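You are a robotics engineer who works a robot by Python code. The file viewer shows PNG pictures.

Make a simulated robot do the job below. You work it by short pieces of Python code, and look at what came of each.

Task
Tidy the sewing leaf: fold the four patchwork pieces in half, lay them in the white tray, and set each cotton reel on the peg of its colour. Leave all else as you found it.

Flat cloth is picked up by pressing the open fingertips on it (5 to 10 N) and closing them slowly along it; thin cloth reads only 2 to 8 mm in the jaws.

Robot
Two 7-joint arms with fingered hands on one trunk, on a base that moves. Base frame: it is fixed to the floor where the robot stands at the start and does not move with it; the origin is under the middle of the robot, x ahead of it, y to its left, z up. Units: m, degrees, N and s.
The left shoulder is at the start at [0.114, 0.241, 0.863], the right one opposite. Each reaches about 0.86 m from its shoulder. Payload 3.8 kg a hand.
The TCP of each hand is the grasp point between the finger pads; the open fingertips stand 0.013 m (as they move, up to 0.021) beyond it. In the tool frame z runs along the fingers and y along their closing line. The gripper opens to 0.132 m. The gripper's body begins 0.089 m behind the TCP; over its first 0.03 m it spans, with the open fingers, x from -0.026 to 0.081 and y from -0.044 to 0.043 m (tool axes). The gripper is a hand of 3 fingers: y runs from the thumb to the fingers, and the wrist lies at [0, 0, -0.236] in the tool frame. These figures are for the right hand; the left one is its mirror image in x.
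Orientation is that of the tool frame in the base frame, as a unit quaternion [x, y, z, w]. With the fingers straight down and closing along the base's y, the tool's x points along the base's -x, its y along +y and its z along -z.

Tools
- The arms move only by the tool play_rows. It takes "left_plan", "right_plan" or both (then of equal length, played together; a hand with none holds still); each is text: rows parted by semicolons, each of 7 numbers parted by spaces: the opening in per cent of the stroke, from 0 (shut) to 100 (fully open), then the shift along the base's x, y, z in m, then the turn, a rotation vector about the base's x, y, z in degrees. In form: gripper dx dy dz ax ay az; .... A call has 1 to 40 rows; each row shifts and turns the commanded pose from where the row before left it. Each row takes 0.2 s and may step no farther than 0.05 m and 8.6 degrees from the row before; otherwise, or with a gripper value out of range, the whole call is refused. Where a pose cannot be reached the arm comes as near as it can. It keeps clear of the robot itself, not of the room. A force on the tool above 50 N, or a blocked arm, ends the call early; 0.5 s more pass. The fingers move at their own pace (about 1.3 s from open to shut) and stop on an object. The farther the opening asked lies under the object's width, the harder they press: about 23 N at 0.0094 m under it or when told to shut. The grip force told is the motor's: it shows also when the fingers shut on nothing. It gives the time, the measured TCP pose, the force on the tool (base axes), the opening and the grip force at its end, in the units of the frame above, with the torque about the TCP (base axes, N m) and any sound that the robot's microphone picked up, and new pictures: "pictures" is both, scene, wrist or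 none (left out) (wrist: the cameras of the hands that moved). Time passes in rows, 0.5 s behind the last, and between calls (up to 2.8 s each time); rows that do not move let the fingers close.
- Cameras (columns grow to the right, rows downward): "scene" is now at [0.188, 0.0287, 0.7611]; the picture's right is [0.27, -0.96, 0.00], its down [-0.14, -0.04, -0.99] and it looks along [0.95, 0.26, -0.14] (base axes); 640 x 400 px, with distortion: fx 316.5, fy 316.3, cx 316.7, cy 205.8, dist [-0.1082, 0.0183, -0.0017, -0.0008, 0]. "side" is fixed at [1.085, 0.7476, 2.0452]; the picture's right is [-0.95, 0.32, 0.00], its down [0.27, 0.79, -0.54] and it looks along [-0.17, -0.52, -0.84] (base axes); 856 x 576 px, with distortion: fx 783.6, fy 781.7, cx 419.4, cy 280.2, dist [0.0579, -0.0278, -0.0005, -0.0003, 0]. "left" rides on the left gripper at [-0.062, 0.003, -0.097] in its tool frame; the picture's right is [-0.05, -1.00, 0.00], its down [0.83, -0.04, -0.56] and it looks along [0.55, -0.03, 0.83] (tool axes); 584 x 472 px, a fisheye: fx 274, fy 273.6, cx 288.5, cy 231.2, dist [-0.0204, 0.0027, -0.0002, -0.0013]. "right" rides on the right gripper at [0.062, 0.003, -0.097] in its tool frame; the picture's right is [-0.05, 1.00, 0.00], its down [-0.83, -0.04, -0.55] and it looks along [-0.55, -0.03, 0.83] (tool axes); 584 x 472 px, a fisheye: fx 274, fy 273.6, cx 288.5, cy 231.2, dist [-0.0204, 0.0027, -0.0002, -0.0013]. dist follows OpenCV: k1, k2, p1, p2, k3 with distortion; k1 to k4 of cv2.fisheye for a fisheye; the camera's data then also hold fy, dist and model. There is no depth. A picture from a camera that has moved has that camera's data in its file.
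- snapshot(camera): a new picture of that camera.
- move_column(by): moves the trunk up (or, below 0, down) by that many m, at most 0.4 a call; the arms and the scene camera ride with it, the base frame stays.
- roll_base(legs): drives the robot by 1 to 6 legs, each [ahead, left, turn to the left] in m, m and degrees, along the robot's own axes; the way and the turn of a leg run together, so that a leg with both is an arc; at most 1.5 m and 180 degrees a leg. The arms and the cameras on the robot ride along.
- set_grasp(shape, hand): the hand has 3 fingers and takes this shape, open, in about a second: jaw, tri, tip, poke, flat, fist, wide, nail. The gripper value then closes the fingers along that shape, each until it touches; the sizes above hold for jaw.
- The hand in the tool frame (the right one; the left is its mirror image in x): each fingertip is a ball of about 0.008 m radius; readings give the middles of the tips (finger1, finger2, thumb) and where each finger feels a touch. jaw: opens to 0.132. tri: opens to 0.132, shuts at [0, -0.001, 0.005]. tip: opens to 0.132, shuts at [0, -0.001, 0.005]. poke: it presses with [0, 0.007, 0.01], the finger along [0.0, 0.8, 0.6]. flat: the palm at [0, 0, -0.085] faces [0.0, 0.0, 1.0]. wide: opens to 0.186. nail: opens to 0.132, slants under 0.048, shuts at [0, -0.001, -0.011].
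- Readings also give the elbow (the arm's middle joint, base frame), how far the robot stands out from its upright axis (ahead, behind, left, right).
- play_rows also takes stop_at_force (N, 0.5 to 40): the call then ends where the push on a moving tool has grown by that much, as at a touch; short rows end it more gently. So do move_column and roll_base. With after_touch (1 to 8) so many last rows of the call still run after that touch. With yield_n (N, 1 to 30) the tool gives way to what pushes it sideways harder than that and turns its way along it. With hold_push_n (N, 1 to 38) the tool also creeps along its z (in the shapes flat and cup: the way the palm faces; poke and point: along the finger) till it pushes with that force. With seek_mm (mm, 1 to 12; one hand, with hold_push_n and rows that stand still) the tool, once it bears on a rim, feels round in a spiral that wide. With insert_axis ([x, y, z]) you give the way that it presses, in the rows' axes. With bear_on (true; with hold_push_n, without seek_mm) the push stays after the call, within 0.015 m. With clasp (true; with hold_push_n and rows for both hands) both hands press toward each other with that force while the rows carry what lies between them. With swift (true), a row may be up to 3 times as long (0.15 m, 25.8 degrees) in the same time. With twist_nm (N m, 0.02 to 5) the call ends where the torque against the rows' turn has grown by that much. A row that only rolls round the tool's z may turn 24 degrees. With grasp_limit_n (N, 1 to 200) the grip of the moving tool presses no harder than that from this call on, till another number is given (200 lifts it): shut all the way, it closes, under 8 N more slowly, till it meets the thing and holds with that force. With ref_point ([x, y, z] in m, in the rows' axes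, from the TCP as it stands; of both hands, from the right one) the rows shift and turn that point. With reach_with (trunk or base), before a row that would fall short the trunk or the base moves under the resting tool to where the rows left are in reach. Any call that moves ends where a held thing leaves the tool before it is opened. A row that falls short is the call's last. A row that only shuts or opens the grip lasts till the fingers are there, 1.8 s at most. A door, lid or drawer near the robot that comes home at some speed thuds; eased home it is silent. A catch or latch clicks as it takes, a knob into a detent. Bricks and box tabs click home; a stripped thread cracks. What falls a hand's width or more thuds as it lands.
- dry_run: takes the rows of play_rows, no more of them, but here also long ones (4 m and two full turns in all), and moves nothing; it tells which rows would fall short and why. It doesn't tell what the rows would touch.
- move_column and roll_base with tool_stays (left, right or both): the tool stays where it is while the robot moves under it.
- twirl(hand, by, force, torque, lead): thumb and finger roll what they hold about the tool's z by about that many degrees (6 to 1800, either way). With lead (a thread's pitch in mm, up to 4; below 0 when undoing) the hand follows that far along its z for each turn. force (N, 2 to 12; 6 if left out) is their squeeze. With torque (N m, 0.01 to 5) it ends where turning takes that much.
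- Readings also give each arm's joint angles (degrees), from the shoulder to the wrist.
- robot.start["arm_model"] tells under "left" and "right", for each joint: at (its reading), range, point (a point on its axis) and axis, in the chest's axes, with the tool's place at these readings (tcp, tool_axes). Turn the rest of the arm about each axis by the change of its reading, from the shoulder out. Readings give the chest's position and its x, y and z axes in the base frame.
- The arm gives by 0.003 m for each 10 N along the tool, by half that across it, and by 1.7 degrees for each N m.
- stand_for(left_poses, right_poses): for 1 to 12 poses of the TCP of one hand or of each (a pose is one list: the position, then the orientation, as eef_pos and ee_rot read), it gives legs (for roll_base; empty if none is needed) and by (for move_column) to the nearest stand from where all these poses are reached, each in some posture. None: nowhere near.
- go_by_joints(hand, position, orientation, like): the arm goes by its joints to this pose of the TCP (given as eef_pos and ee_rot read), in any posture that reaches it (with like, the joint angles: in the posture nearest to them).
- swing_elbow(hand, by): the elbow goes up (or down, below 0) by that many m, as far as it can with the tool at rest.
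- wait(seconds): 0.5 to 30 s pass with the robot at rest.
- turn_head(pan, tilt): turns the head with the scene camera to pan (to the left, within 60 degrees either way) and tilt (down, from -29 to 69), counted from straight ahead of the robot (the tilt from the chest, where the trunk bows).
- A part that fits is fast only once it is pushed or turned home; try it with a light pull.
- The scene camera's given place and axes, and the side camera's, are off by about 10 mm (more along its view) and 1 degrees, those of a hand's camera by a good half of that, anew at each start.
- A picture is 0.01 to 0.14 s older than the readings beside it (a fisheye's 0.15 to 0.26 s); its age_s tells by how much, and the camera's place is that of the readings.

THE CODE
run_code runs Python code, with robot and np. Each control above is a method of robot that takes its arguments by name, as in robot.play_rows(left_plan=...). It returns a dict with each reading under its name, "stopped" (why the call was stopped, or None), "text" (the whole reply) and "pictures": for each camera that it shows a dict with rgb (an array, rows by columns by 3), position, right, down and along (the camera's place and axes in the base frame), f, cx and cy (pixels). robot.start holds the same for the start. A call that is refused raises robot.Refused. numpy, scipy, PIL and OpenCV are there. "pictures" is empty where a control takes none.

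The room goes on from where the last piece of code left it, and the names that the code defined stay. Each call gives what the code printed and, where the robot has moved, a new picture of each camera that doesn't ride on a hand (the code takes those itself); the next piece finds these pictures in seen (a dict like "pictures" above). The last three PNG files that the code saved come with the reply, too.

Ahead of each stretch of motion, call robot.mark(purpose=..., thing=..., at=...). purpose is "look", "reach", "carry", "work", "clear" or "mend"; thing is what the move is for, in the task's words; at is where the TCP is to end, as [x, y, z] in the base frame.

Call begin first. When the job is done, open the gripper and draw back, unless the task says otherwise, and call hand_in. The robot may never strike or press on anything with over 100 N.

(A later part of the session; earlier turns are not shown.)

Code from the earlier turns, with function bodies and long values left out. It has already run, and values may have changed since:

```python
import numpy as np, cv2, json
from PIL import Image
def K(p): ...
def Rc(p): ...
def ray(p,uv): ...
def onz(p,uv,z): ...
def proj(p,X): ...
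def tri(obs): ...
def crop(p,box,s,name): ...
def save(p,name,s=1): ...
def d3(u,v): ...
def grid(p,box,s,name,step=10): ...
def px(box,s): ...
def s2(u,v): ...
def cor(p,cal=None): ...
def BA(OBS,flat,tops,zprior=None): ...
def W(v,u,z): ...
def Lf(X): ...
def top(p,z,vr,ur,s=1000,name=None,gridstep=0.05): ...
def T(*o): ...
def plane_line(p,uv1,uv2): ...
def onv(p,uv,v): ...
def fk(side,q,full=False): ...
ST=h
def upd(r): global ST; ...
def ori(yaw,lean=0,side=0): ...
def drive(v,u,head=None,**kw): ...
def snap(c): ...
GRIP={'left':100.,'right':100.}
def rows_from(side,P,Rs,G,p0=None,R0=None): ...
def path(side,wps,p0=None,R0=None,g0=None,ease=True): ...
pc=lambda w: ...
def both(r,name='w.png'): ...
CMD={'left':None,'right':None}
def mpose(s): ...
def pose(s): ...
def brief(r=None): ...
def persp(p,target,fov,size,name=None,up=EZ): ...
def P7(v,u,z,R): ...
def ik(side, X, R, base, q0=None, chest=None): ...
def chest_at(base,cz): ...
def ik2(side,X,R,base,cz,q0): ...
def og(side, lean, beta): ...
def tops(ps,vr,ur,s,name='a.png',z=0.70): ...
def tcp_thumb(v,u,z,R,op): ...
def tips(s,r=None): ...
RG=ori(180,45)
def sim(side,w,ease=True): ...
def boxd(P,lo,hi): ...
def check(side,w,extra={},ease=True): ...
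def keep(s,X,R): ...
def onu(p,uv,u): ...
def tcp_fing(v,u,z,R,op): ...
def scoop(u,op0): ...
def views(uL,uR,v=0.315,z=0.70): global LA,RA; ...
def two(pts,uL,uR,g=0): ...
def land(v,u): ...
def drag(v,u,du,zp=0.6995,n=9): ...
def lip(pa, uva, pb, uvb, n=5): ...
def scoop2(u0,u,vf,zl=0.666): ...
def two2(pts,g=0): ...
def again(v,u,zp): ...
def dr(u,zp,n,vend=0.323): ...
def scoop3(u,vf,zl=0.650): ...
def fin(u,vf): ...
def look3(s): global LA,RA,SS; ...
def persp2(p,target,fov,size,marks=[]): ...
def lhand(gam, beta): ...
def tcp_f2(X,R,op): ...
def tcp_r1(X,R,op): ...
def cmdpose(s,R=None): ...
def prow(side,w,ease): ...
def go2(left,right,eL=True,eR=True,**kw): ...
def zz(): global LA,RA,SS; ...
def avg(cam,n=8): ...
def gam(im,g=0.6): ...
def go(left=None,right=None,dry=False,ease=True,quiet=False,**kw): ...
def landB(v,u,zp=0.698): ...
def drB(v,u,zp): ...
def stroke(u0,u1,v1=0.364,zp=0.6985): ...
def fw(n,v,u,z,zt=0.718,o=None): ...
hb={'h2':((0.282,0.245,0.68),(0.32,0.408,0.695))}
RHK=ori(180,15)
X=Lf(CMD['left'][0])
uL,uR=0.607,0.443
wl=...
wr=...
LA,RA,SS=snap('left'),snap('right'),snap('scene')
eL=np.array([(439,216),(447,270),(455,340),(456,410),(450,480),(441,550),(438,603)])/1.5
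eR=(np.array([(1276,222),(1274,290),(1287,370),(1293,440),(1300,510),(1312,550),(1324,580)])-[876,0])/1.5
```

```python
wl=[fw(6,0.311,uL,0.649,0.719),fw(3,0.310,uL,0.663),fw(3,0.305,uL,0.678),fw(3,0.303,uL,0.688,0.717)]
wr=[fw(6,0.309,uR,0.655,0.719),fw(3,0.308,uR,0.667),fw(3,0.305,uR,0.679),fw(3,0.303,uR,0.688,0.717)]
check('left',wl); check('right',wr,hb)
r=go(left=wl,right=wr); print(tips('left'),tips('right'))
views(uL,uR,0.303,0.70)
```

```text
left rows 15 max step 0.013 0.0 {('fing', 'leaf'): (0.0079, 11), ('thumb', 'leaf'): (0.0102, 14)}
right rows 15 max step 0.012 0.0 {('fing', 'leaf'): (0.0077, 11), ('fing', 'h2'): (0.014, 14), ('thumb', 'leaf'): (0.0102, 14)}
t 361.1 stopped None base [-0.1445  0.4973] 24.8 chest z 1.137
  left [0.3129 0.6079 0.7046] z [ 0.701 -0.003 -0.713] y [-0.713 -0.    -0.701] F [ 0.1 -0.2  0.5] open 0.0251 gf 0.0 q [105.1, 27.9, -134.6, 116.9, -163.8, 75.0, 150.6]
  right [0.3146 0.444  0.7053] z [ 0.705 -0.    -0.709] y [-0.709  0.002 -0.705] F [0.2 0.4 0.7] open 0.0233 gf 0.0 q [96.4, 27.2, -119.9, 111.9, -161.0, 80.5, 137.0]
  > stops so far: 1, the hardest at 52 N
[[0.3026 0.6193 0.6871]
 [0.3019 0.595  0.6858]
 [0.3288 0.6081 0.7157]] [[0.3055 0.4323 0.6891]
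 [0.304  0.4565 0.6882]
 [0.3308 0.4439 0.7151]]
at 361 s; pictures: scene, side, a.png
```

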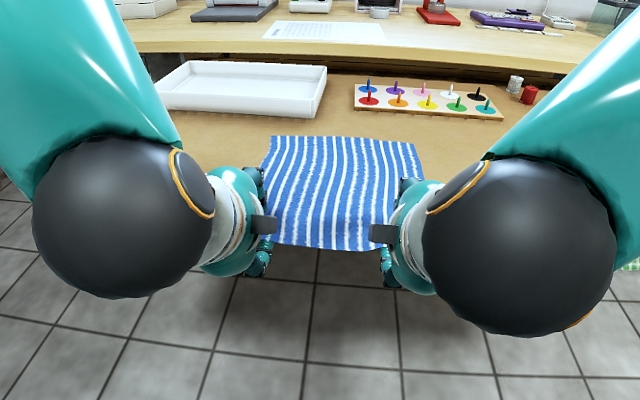

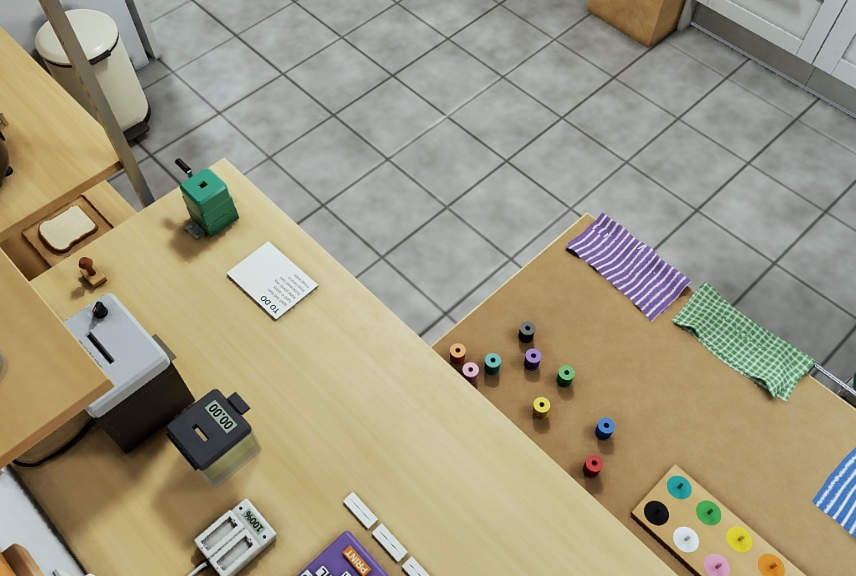

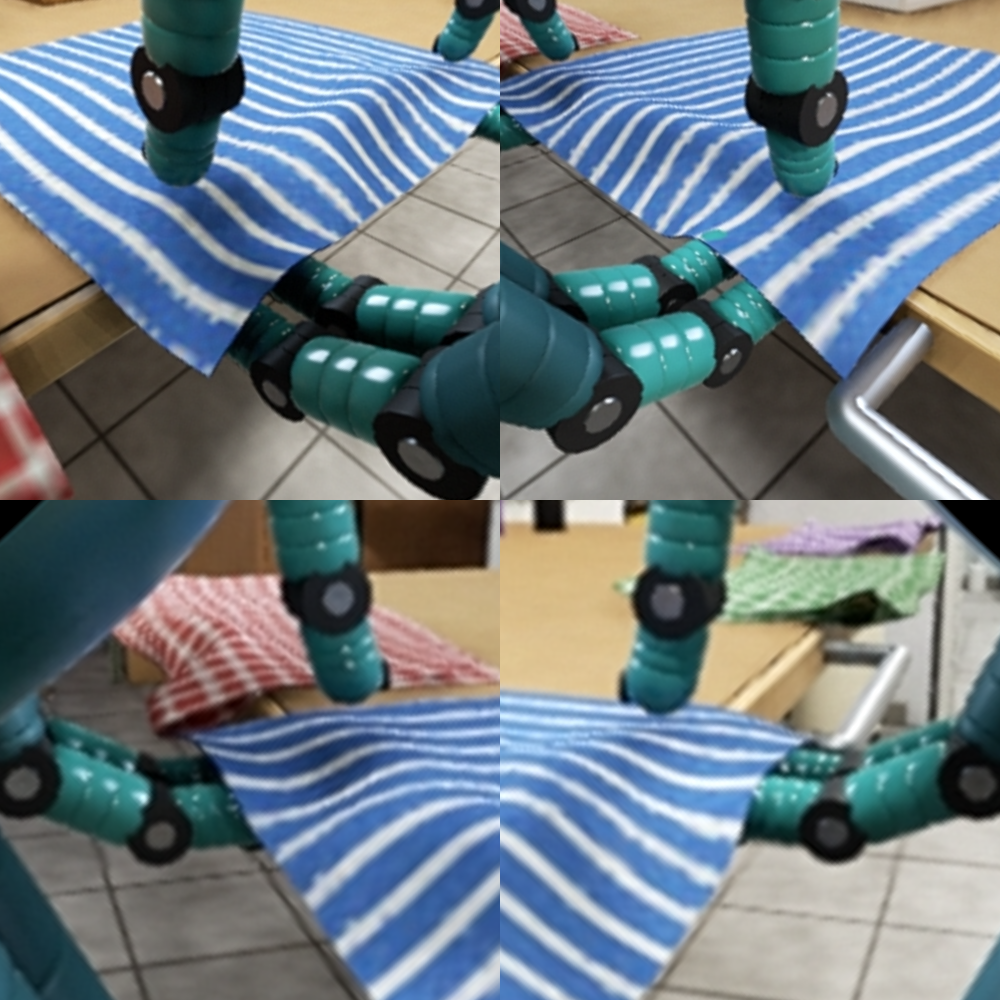

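```python
wl=[(3,tcp_fing(0.301,uL,0.690,RG,0.006),RG,pc(0.006)),(2,tcp_fing(0.300,uL-0.001,0.692,RG,0.0),RG,0),(3,None,None,0)]
wr=[(3,tcp_fing(0.302,uR,0.690,RG,0.006),RG,pc(0.006)),(2,tcp_fing(0.301,uR+0.001,0.692,RG,0.0),RG,0),(3,None,None,0)]
r=go(left=wl,right=wr); print(tips('left'),tips('right'))
views(uL,uR,0.303,0.70)
```

```text
t 363.3 stopped None base [-0.1445  0.4973] 24.8 chest z 1.1367
  left [0.3028 0.6065 0.7013] z [ 0.705 -0.003 -0.709] y [-0.709  0.001 -0.705] F [-0.1 -0.   1.1] open 0.0 gf 23.4 q [104.8, 26.3, -135.6, 117.7, -164.0, 76.9, 152.6]
  right [0.3039 0.4438 0.7013] z [ 0.705 -0.    -0.709] y [-0.709  0.002 -0.705] F [ 0.1 -0.1  0.1] open 0.0001 gf 23.3 q [95.4, 26.4, -120.0, 112.7, -161.7, 82.4, 137.8]
  > stops so far: 1, the hardest at 52 N
[[0.3061 0.6184 0.6943]
 [0.3047 0.5946 0.6954]
 [0.3115 0.6066 0.7026]] [[0.3066 0.432  0.6956]
 [0.307  0.4556 0.6955]
 [0.3092 0.4443 0.7015]]
at 363 s; pictures: scene, side, a.png
```

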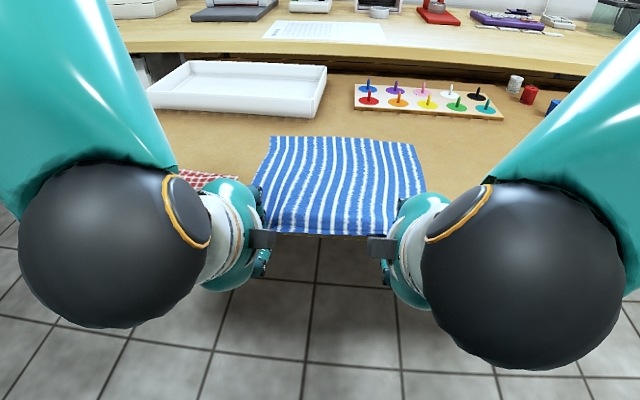

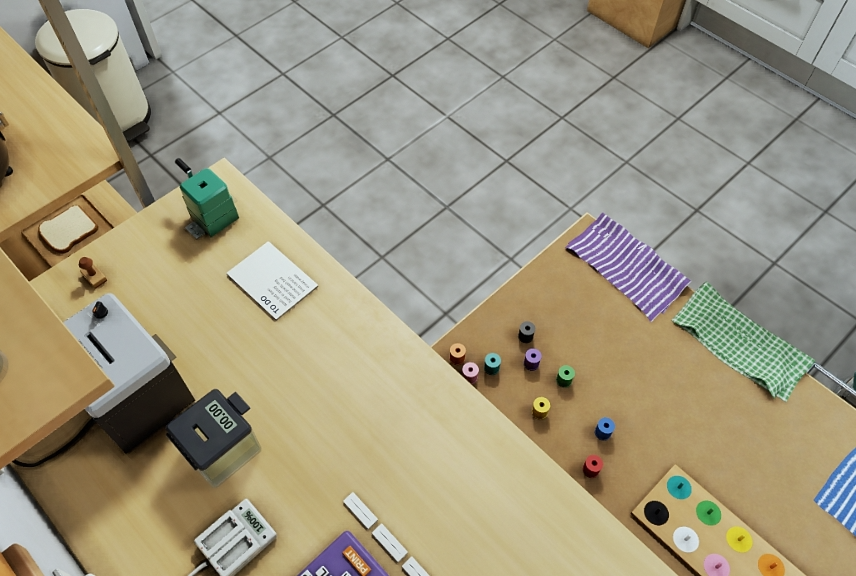

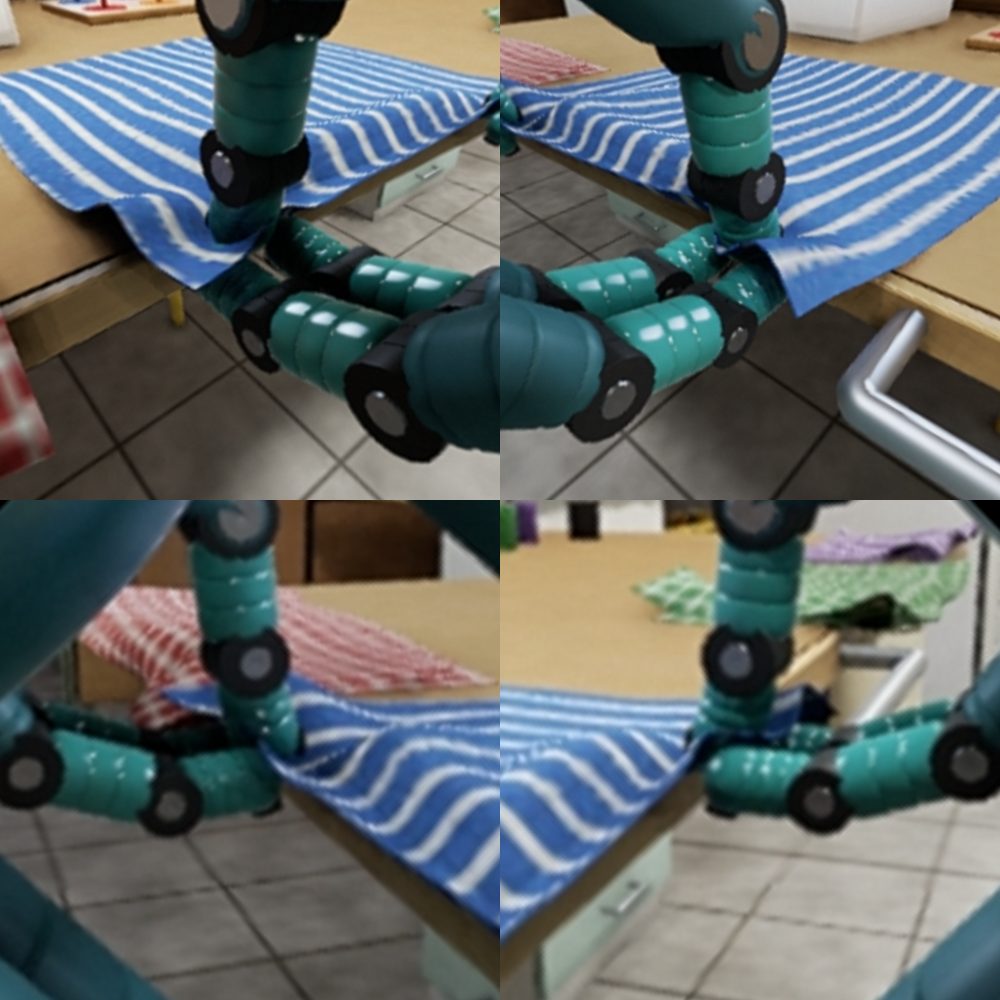

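```python
robot.mark(purpose='work',thing='blue patchwork piece',at=list(W(0.283,0.44,0.855)))
r=go(**two2([(5,0.294,0.604,0.446,0.726,43)]),ease=False,stop_at_force=8,quiet=True); print(r['stopped'],Lf(ST['left_contact_force']),Lf(ST['right_contact_force']))
if r['stopped'] is None:
    r=go(left=[(7,(0.284,0.601,0.79),ori(180,30),0),(8,(0.276,0.598,0.855),ori(180,18),0)],right=[(7,(0.288,0.443,0.79),ori(180,30),0),(8,(0.281,0.440,0.855),ori(180,18),0)])
SS=snap('scene'); LA,RA=snap('left'),snap('right')
tops([SS,LA,RA],(0.24,0.56),(0.32,0.70),1500,'a.png',z=0.698)
Image.fromarray(np.hstack([LA['rgb'],RA['rgb']])).resize((1752,708),Image.LANCZOS).save('w.png')
```

```text
None [-0.9848  0.0092 -0.3   ] [ 0.091  -0.0415 -0.1   ]
t 368.6 stopped None base [-0.1445  0.4973] 24.8 chest z 1.1368
  left [0.2762 0.5978 0.8553] z [ 0.303 -0.003 -0.953] y [-0.953  0.003 -0.303] F [ 0.3 -0.1 -0.6] open 0.0 gf 22.3 q [127.4, 50.2, -118.0, 129.2, -111.5, 54.8, 111.2]
  right [0.2818 0.4412 0.8541] z [ 0.309  0.002 -0.951] y [-0.951 -0.003 -0.309] F [-0.2  0.1 -0.8] open 0.0001 gf 22.8 q [117.9, 45.8, -104.3, 124.3, -110.4, 66.0, 109.6]
  > stops so far: 1, the hardest at 52 N
at 369 s; pictures: scene, side, a.png, w.png
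```

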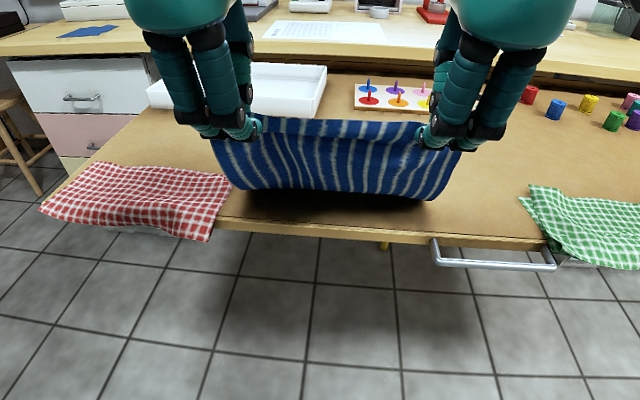

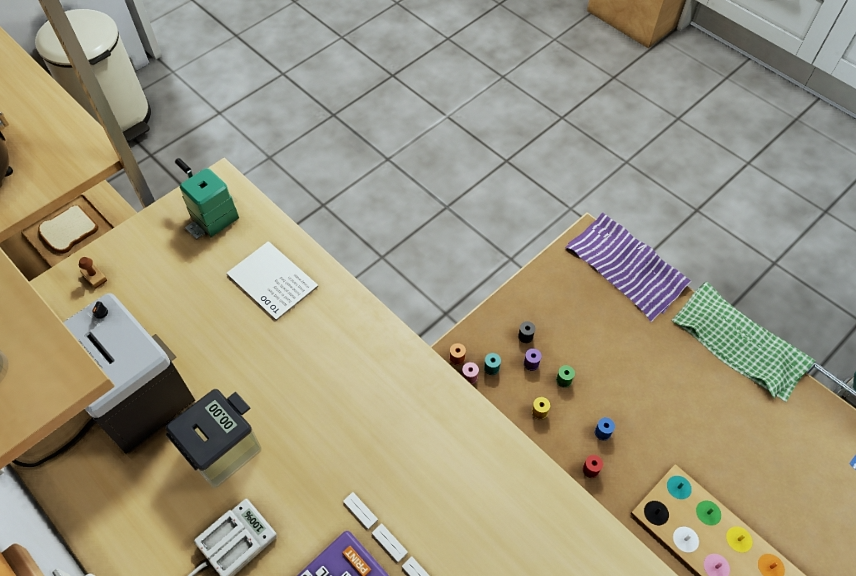

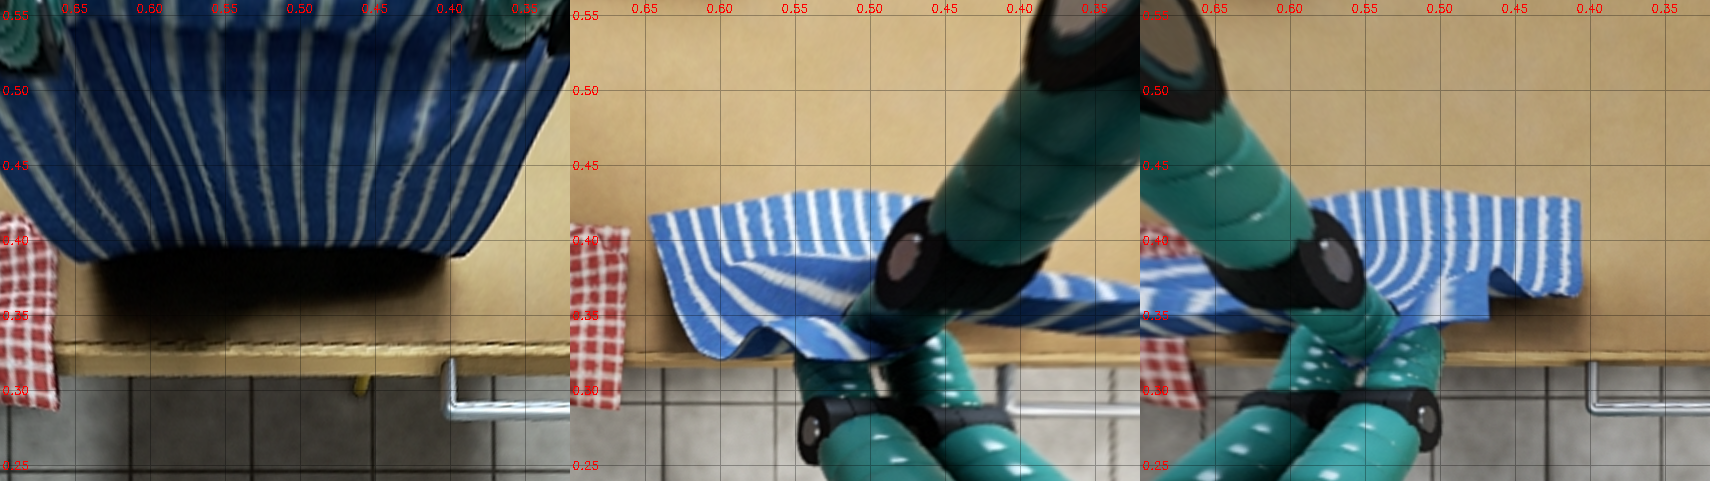

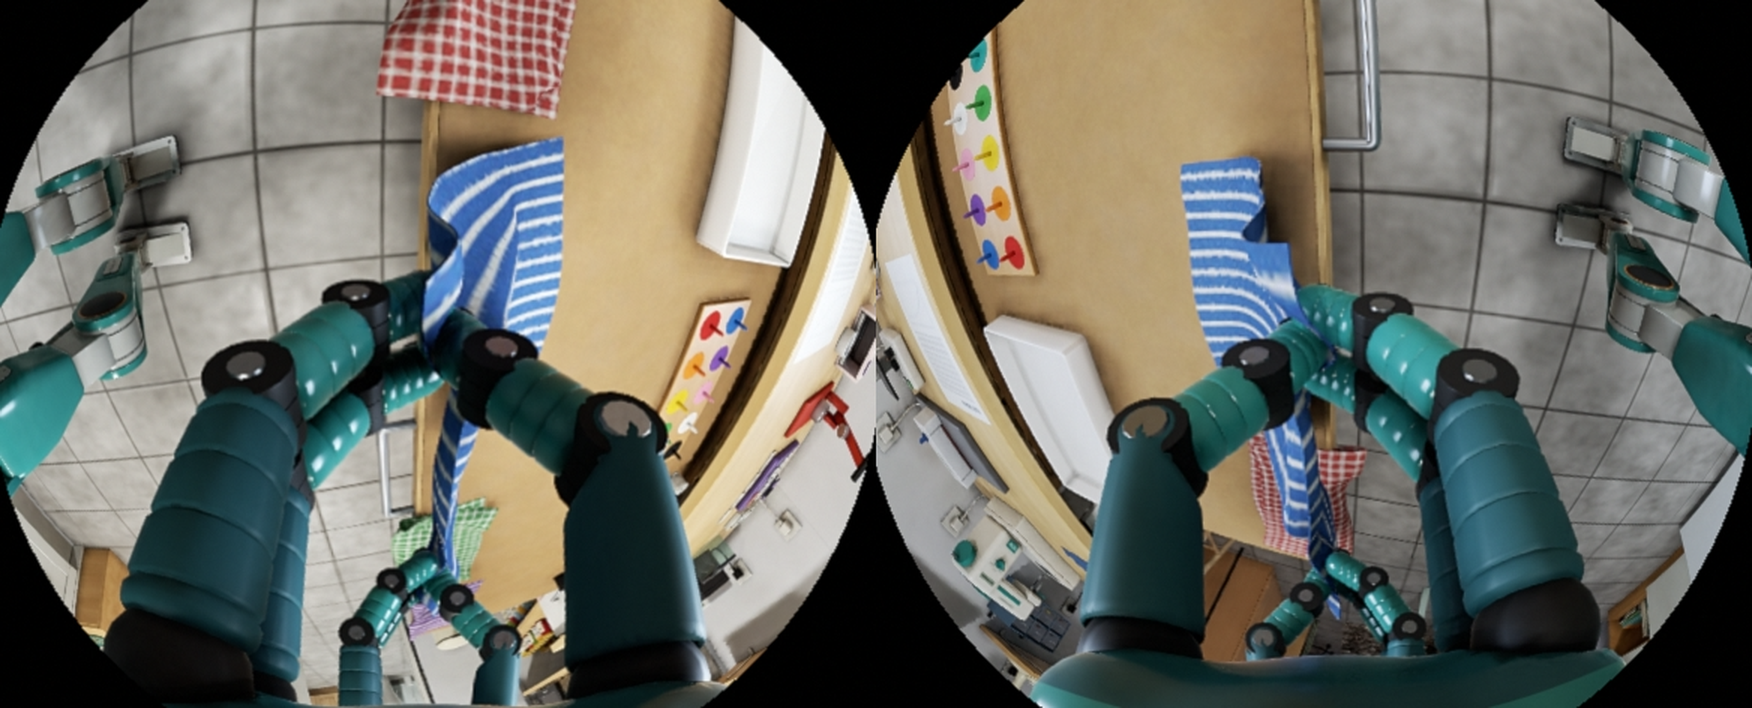

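```python
robot.mark(purpose='work',thing='blue patchwork piece',at=list(W(0.407,0.448,0.724)))
pts=[(4,0.290,0.603,0.443,0.830,14),(5,0.338,0.607,0.446,0.793,4),(6,0.385,0.610,0.448,0.750,-8),(4,0.404,0.610,0.448,0.726,-12)]
d=two2(pts)
d['left']=[(2,(0.275,0.599,0.855),ori(180,18),0)]+d['left']; d['right']=[(2,(0.273,0.440,0.855),ori(180,18),0)]+d['right']
r=go(**d)
SS=snap('scene'); LA,RA=snap('left'),snap('right')
tops([SS,LA,RA],(0.26,0.50),(0.34,0.70),1600,'a.png',z=0.70)
Image.fromarray(np.hstack([LA['rgb'],RA['rgb']])).resize((1752,708),Image.LANCZOS).save('w.png')
```

```text
t 373.3 stopped None base [-0.1445  0.4973] 24.8 chest z 1.1362
  left [0.404  0.6101 0.7274] z [-0.217 -0.004 -0.976] y [-0.976  0.005  0.217] F [ 0.5 -0.4  1.1] open 0.0 gf 22.8 q [100.8, 30.6, -107.4, 55.5, -63.0, 68.2, 37.6]
  right [0.4048 0.4485 0.7249] z [-0.211  0.001 -0.977] y [-0.977 -0.004  0.211] F [0.2 0.8 0.1] open 0.0001 gf 23.3 q [97.5, 21.9, -97.0, 47.2, -71.7, 74.1, 41.9]
  > stops so far: 1, the hardest at 52 N
at 373 s; pictures: scene, side, a.png, w.png
```

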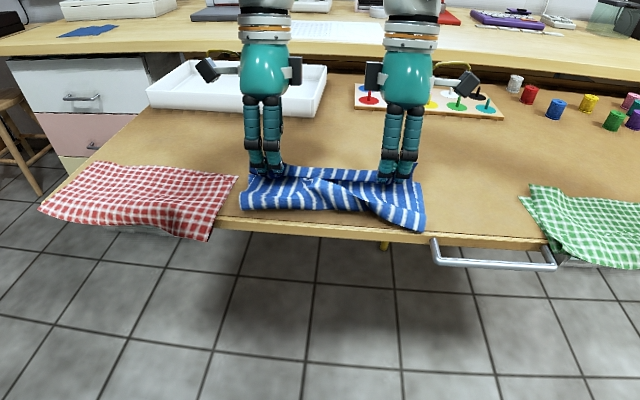

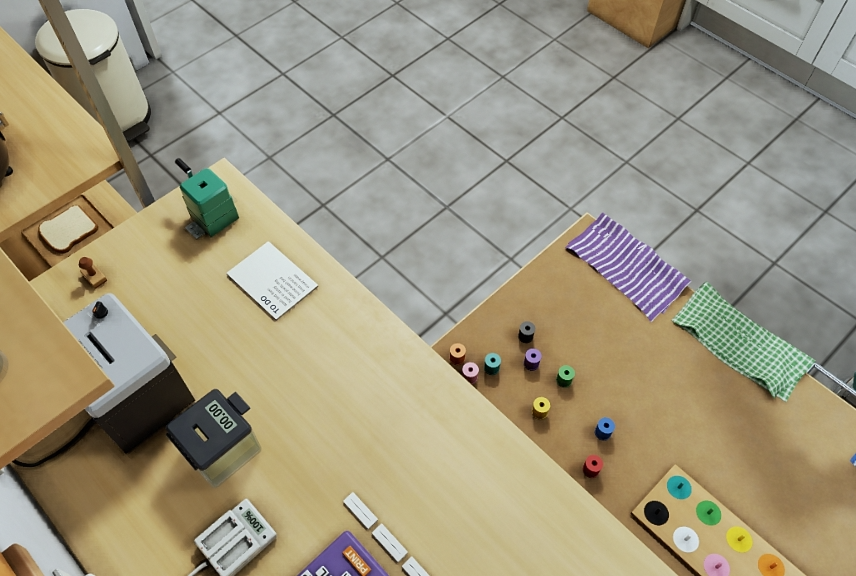

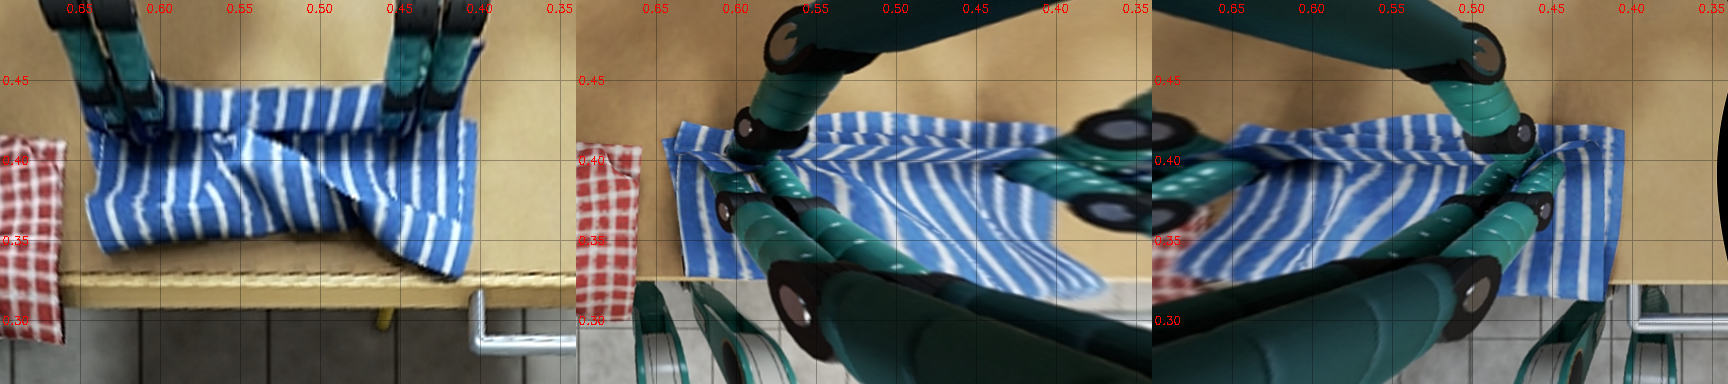

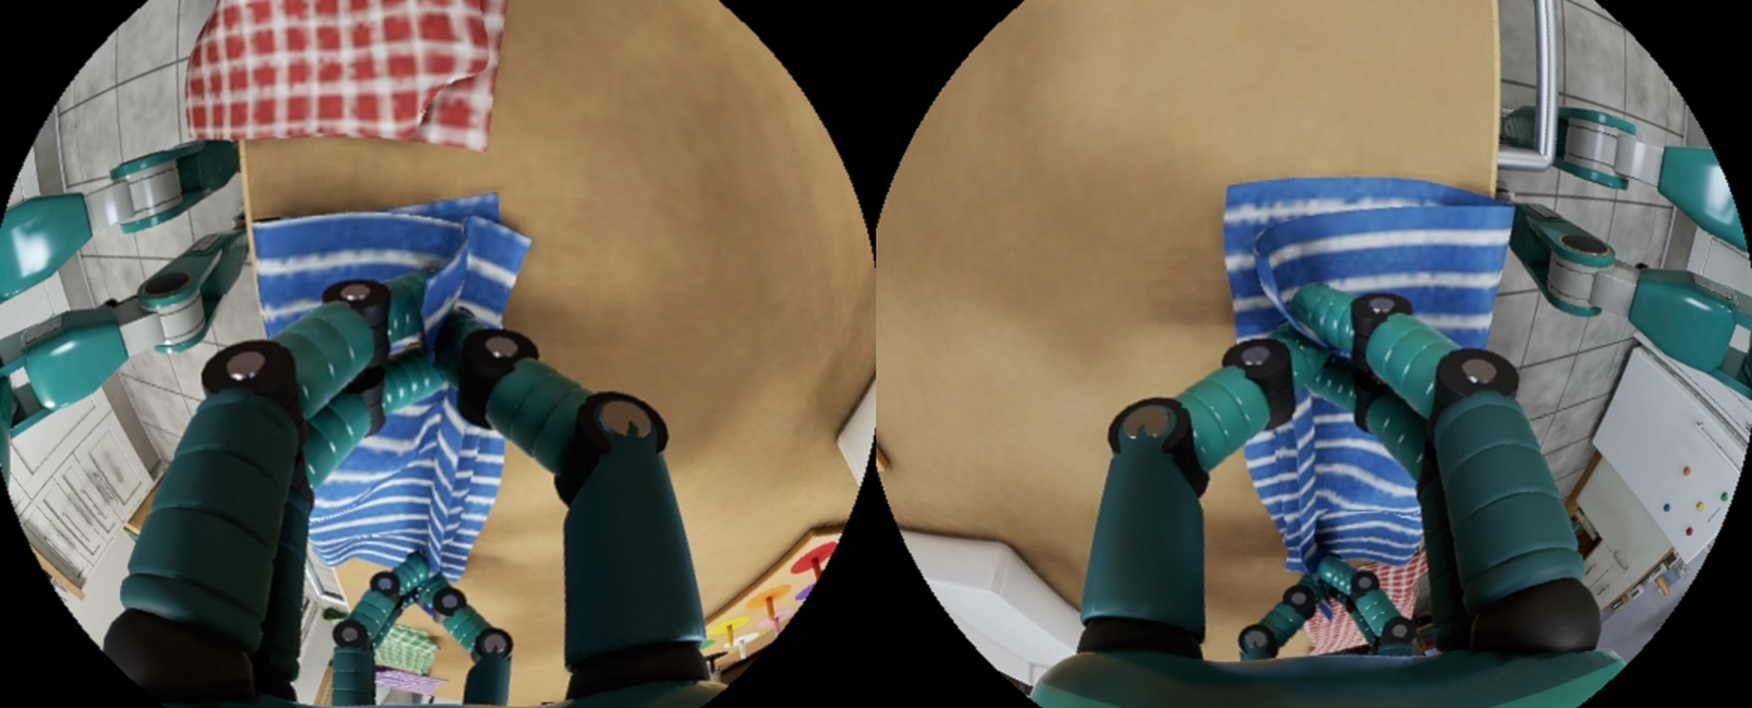

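```python
LA,RA,SS=avg('left',4),avg('right',4),avg('scene',4)
Image.fromarray(np.vstack([np.hstack([persp(LA,W(0.39,0.62,0.712),55,700),persp(RA,W(0.39,0.435,0.712),55,700)]),np.hstack([persp(LA,W(0.39,0.50,0.712),45,700),persp(RA,W(0.39,0.56,0.712),45,700)])])).save('a.png')
Image.fromarray(persp(SS,W(0.38,0.525,0.71),26,1000)[200:800]).save('b.png')
```

```text
at 376 s; pictures: a.png, b.png
```

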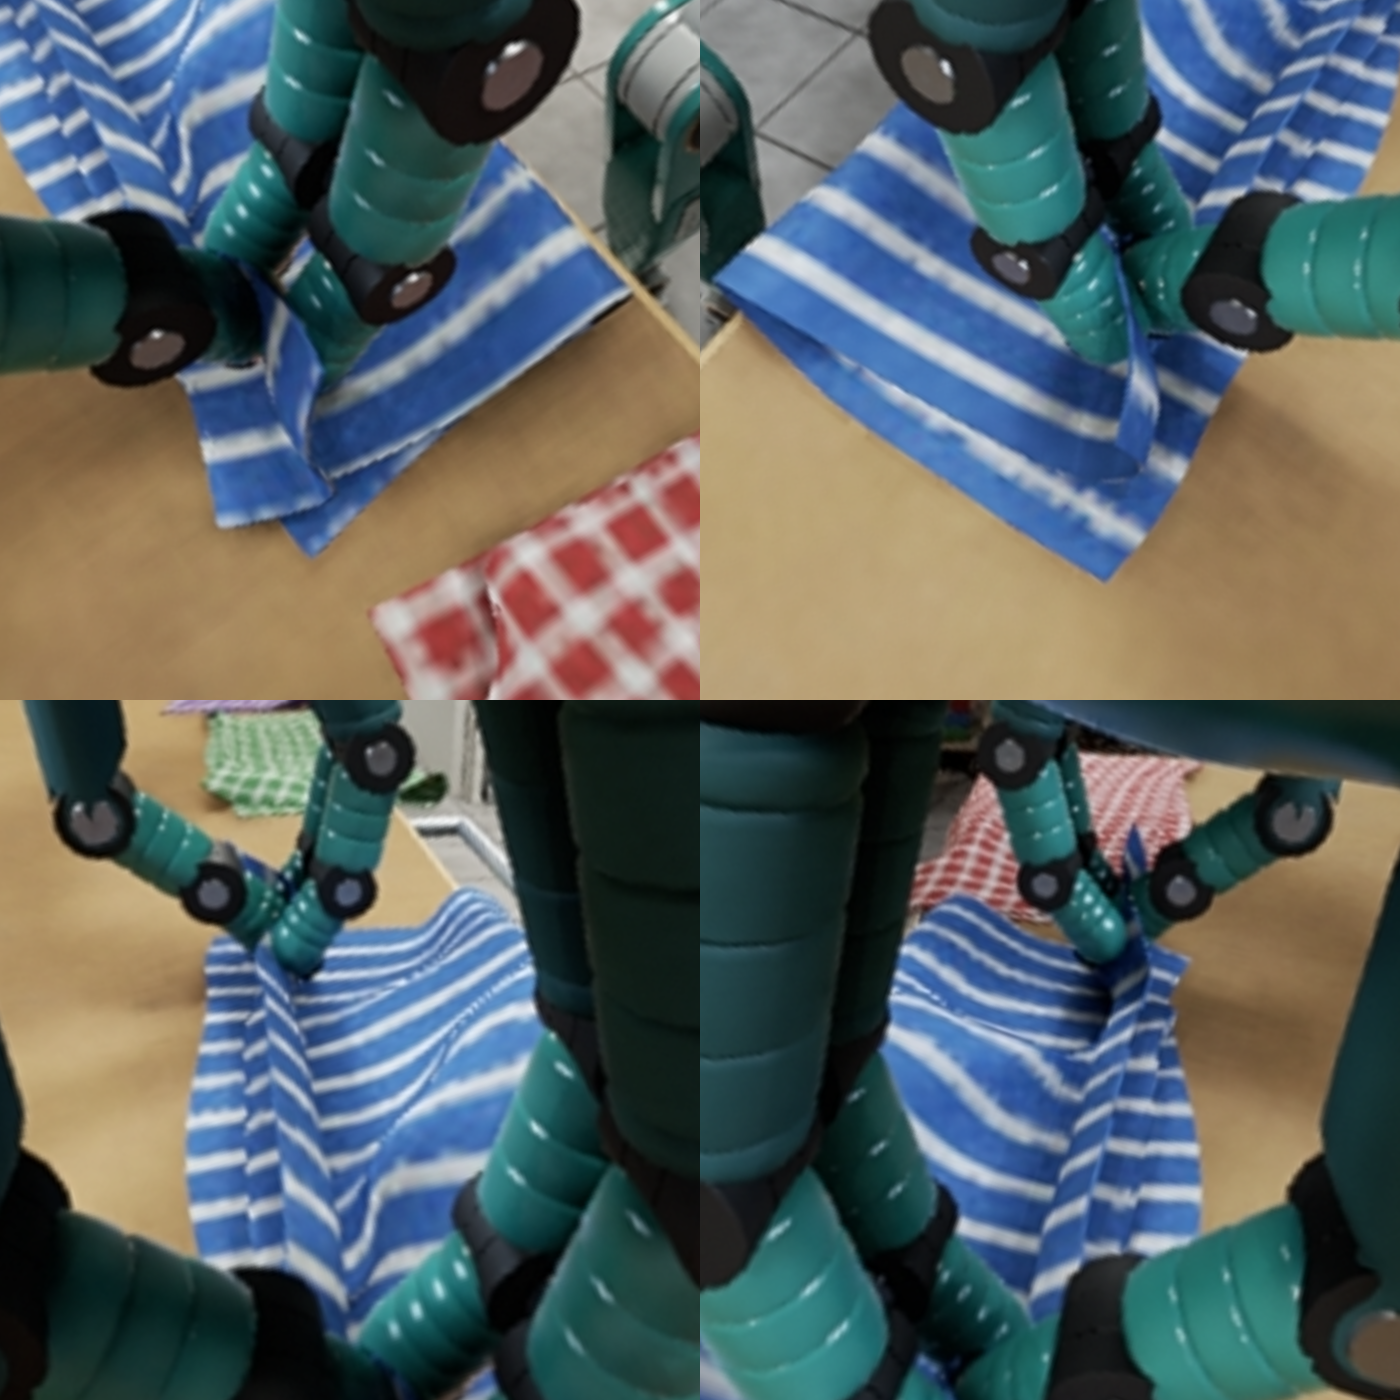

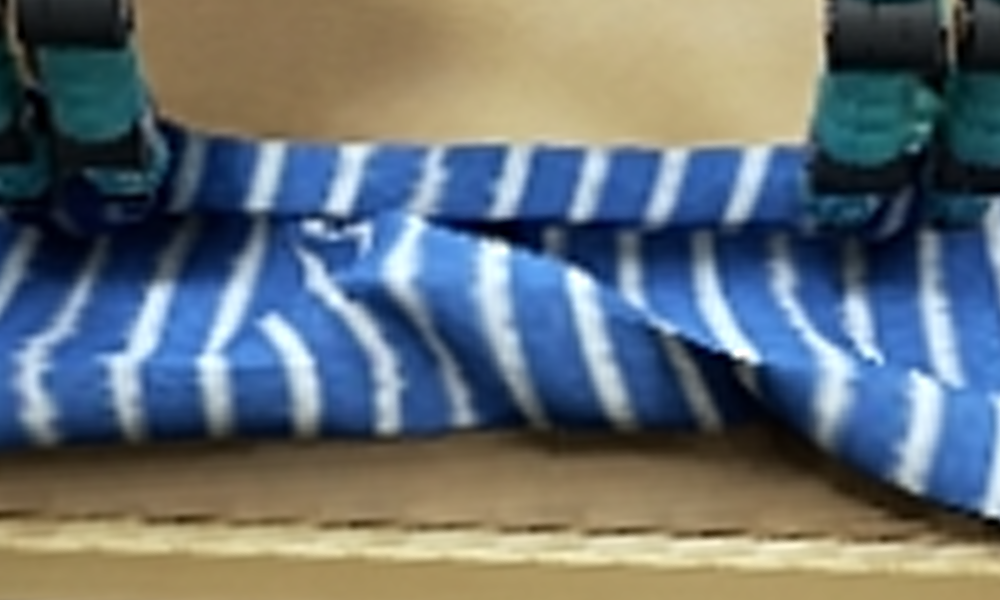

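```python
robot.mark(purpose='mend',thing='blue patchwork piece',at=list(W(0.265,0.448,0.82)))
r=go(**two2([(6,0.365,0.610,0.448,0.80,0),(6,0.295,0.610,0.448,0.848,14),(5,0.262,0.610,0.448,0.822,22)]))
SS=snap('scene'); LA,RA=snap('left'),snap('right')
tops([SS,LA,RA],(0.26,0.50),(0.34,0.70),1600,'a.png',z=0.70)
Image.fromarray(np.hstack([LA['rgb'],RA['rgb']])).resize((1752,708),Image.LANCZOS).save('w.png')
```

```text
t 379.7 stopped None base [-0.1445  0.4973] 24.8 chest z 1.136
  left [0.2619 0.6091 0.8228] z [ 0.361 -0.003 -0.933] y [-0.933  0.005 -0.361] F [ 0.6 -1.1 -0.1] open 0.0 gf 22.9 q [124.0, 48.0, -122.0, 133.5, -126.2, 57.4, 123.4]
  right [0.2629 0.4483 0.8207] z [ 0.374  0.003 -0.927] y [-0.927 -0.002 -0.374] F [-0.1 -0.2 -0.4] open 0.0001 gf 23.3 q [116.4, 40.1, -108.8, 127.6, -121.8, 67.8, 122.3]
  > stops so far: 1, the hardest at 52 N
at 380 s; pictures: scene, side, a.png, w.png
```

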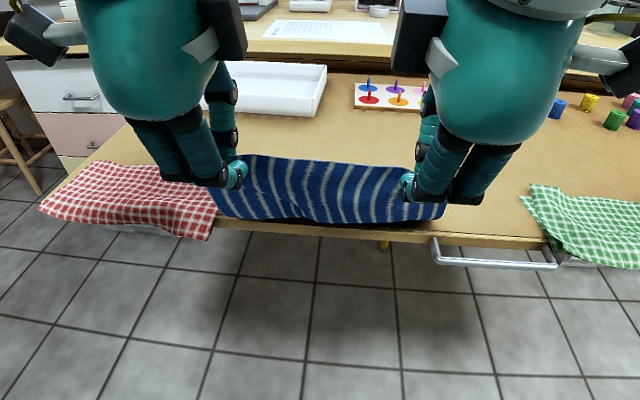

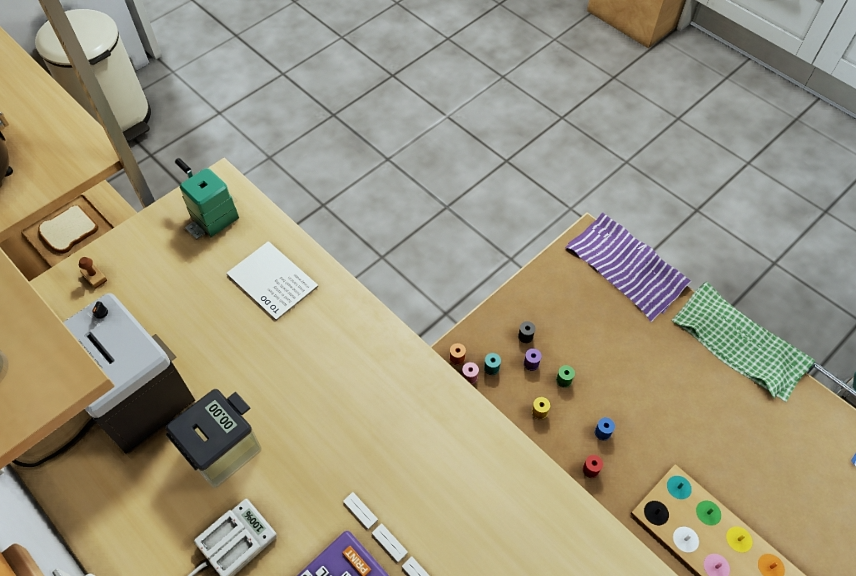

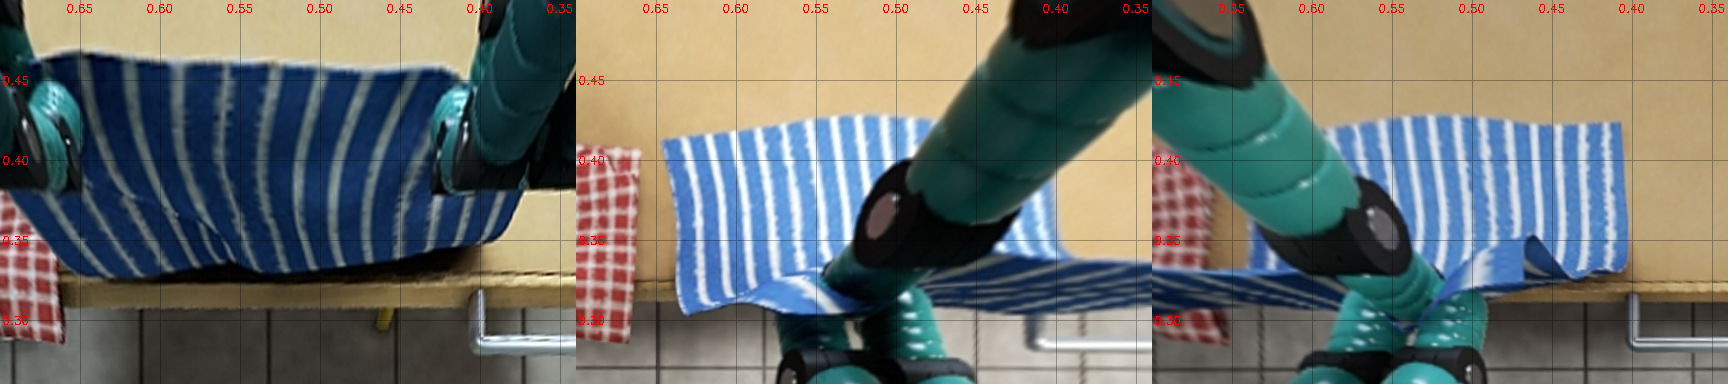

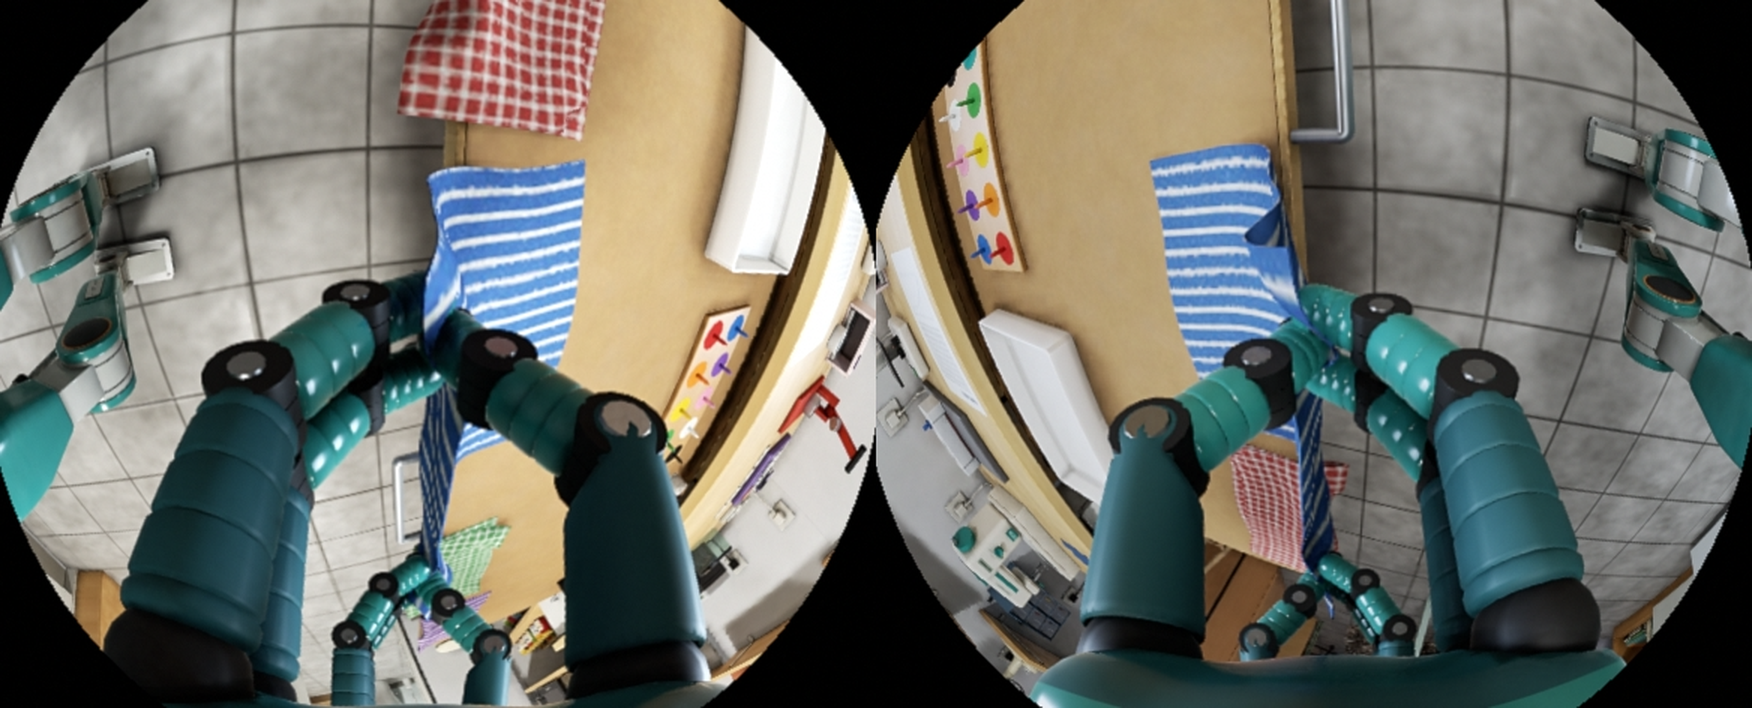

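```python
robot.mark(purpose='work',thing='blue patchwork piece',at=list(W(0.405,0.448,0.726)))
r=go(**two2([(4,0.276,0.609,0.447,0.802,16),(5,0.322,0.608,0.446,0.792,4),(5,0.368,0.608,0.446,0.768,-8)]),quiet=True)
SS=snap('scene'); LA,RA=snap('left'),snap('right')
tops([SS,LA,RA],(0.26,0.50),(0.34,0.70),1600,'a.png',z=0.70)
Image.fromarray(np.hstack([LA['rgb'],RA['rgb']])).resize((1752,708),Image.LANCZOS).save('w.png')
```

```text
at 383 s; pictures: scene, side, a.png, w.png
```

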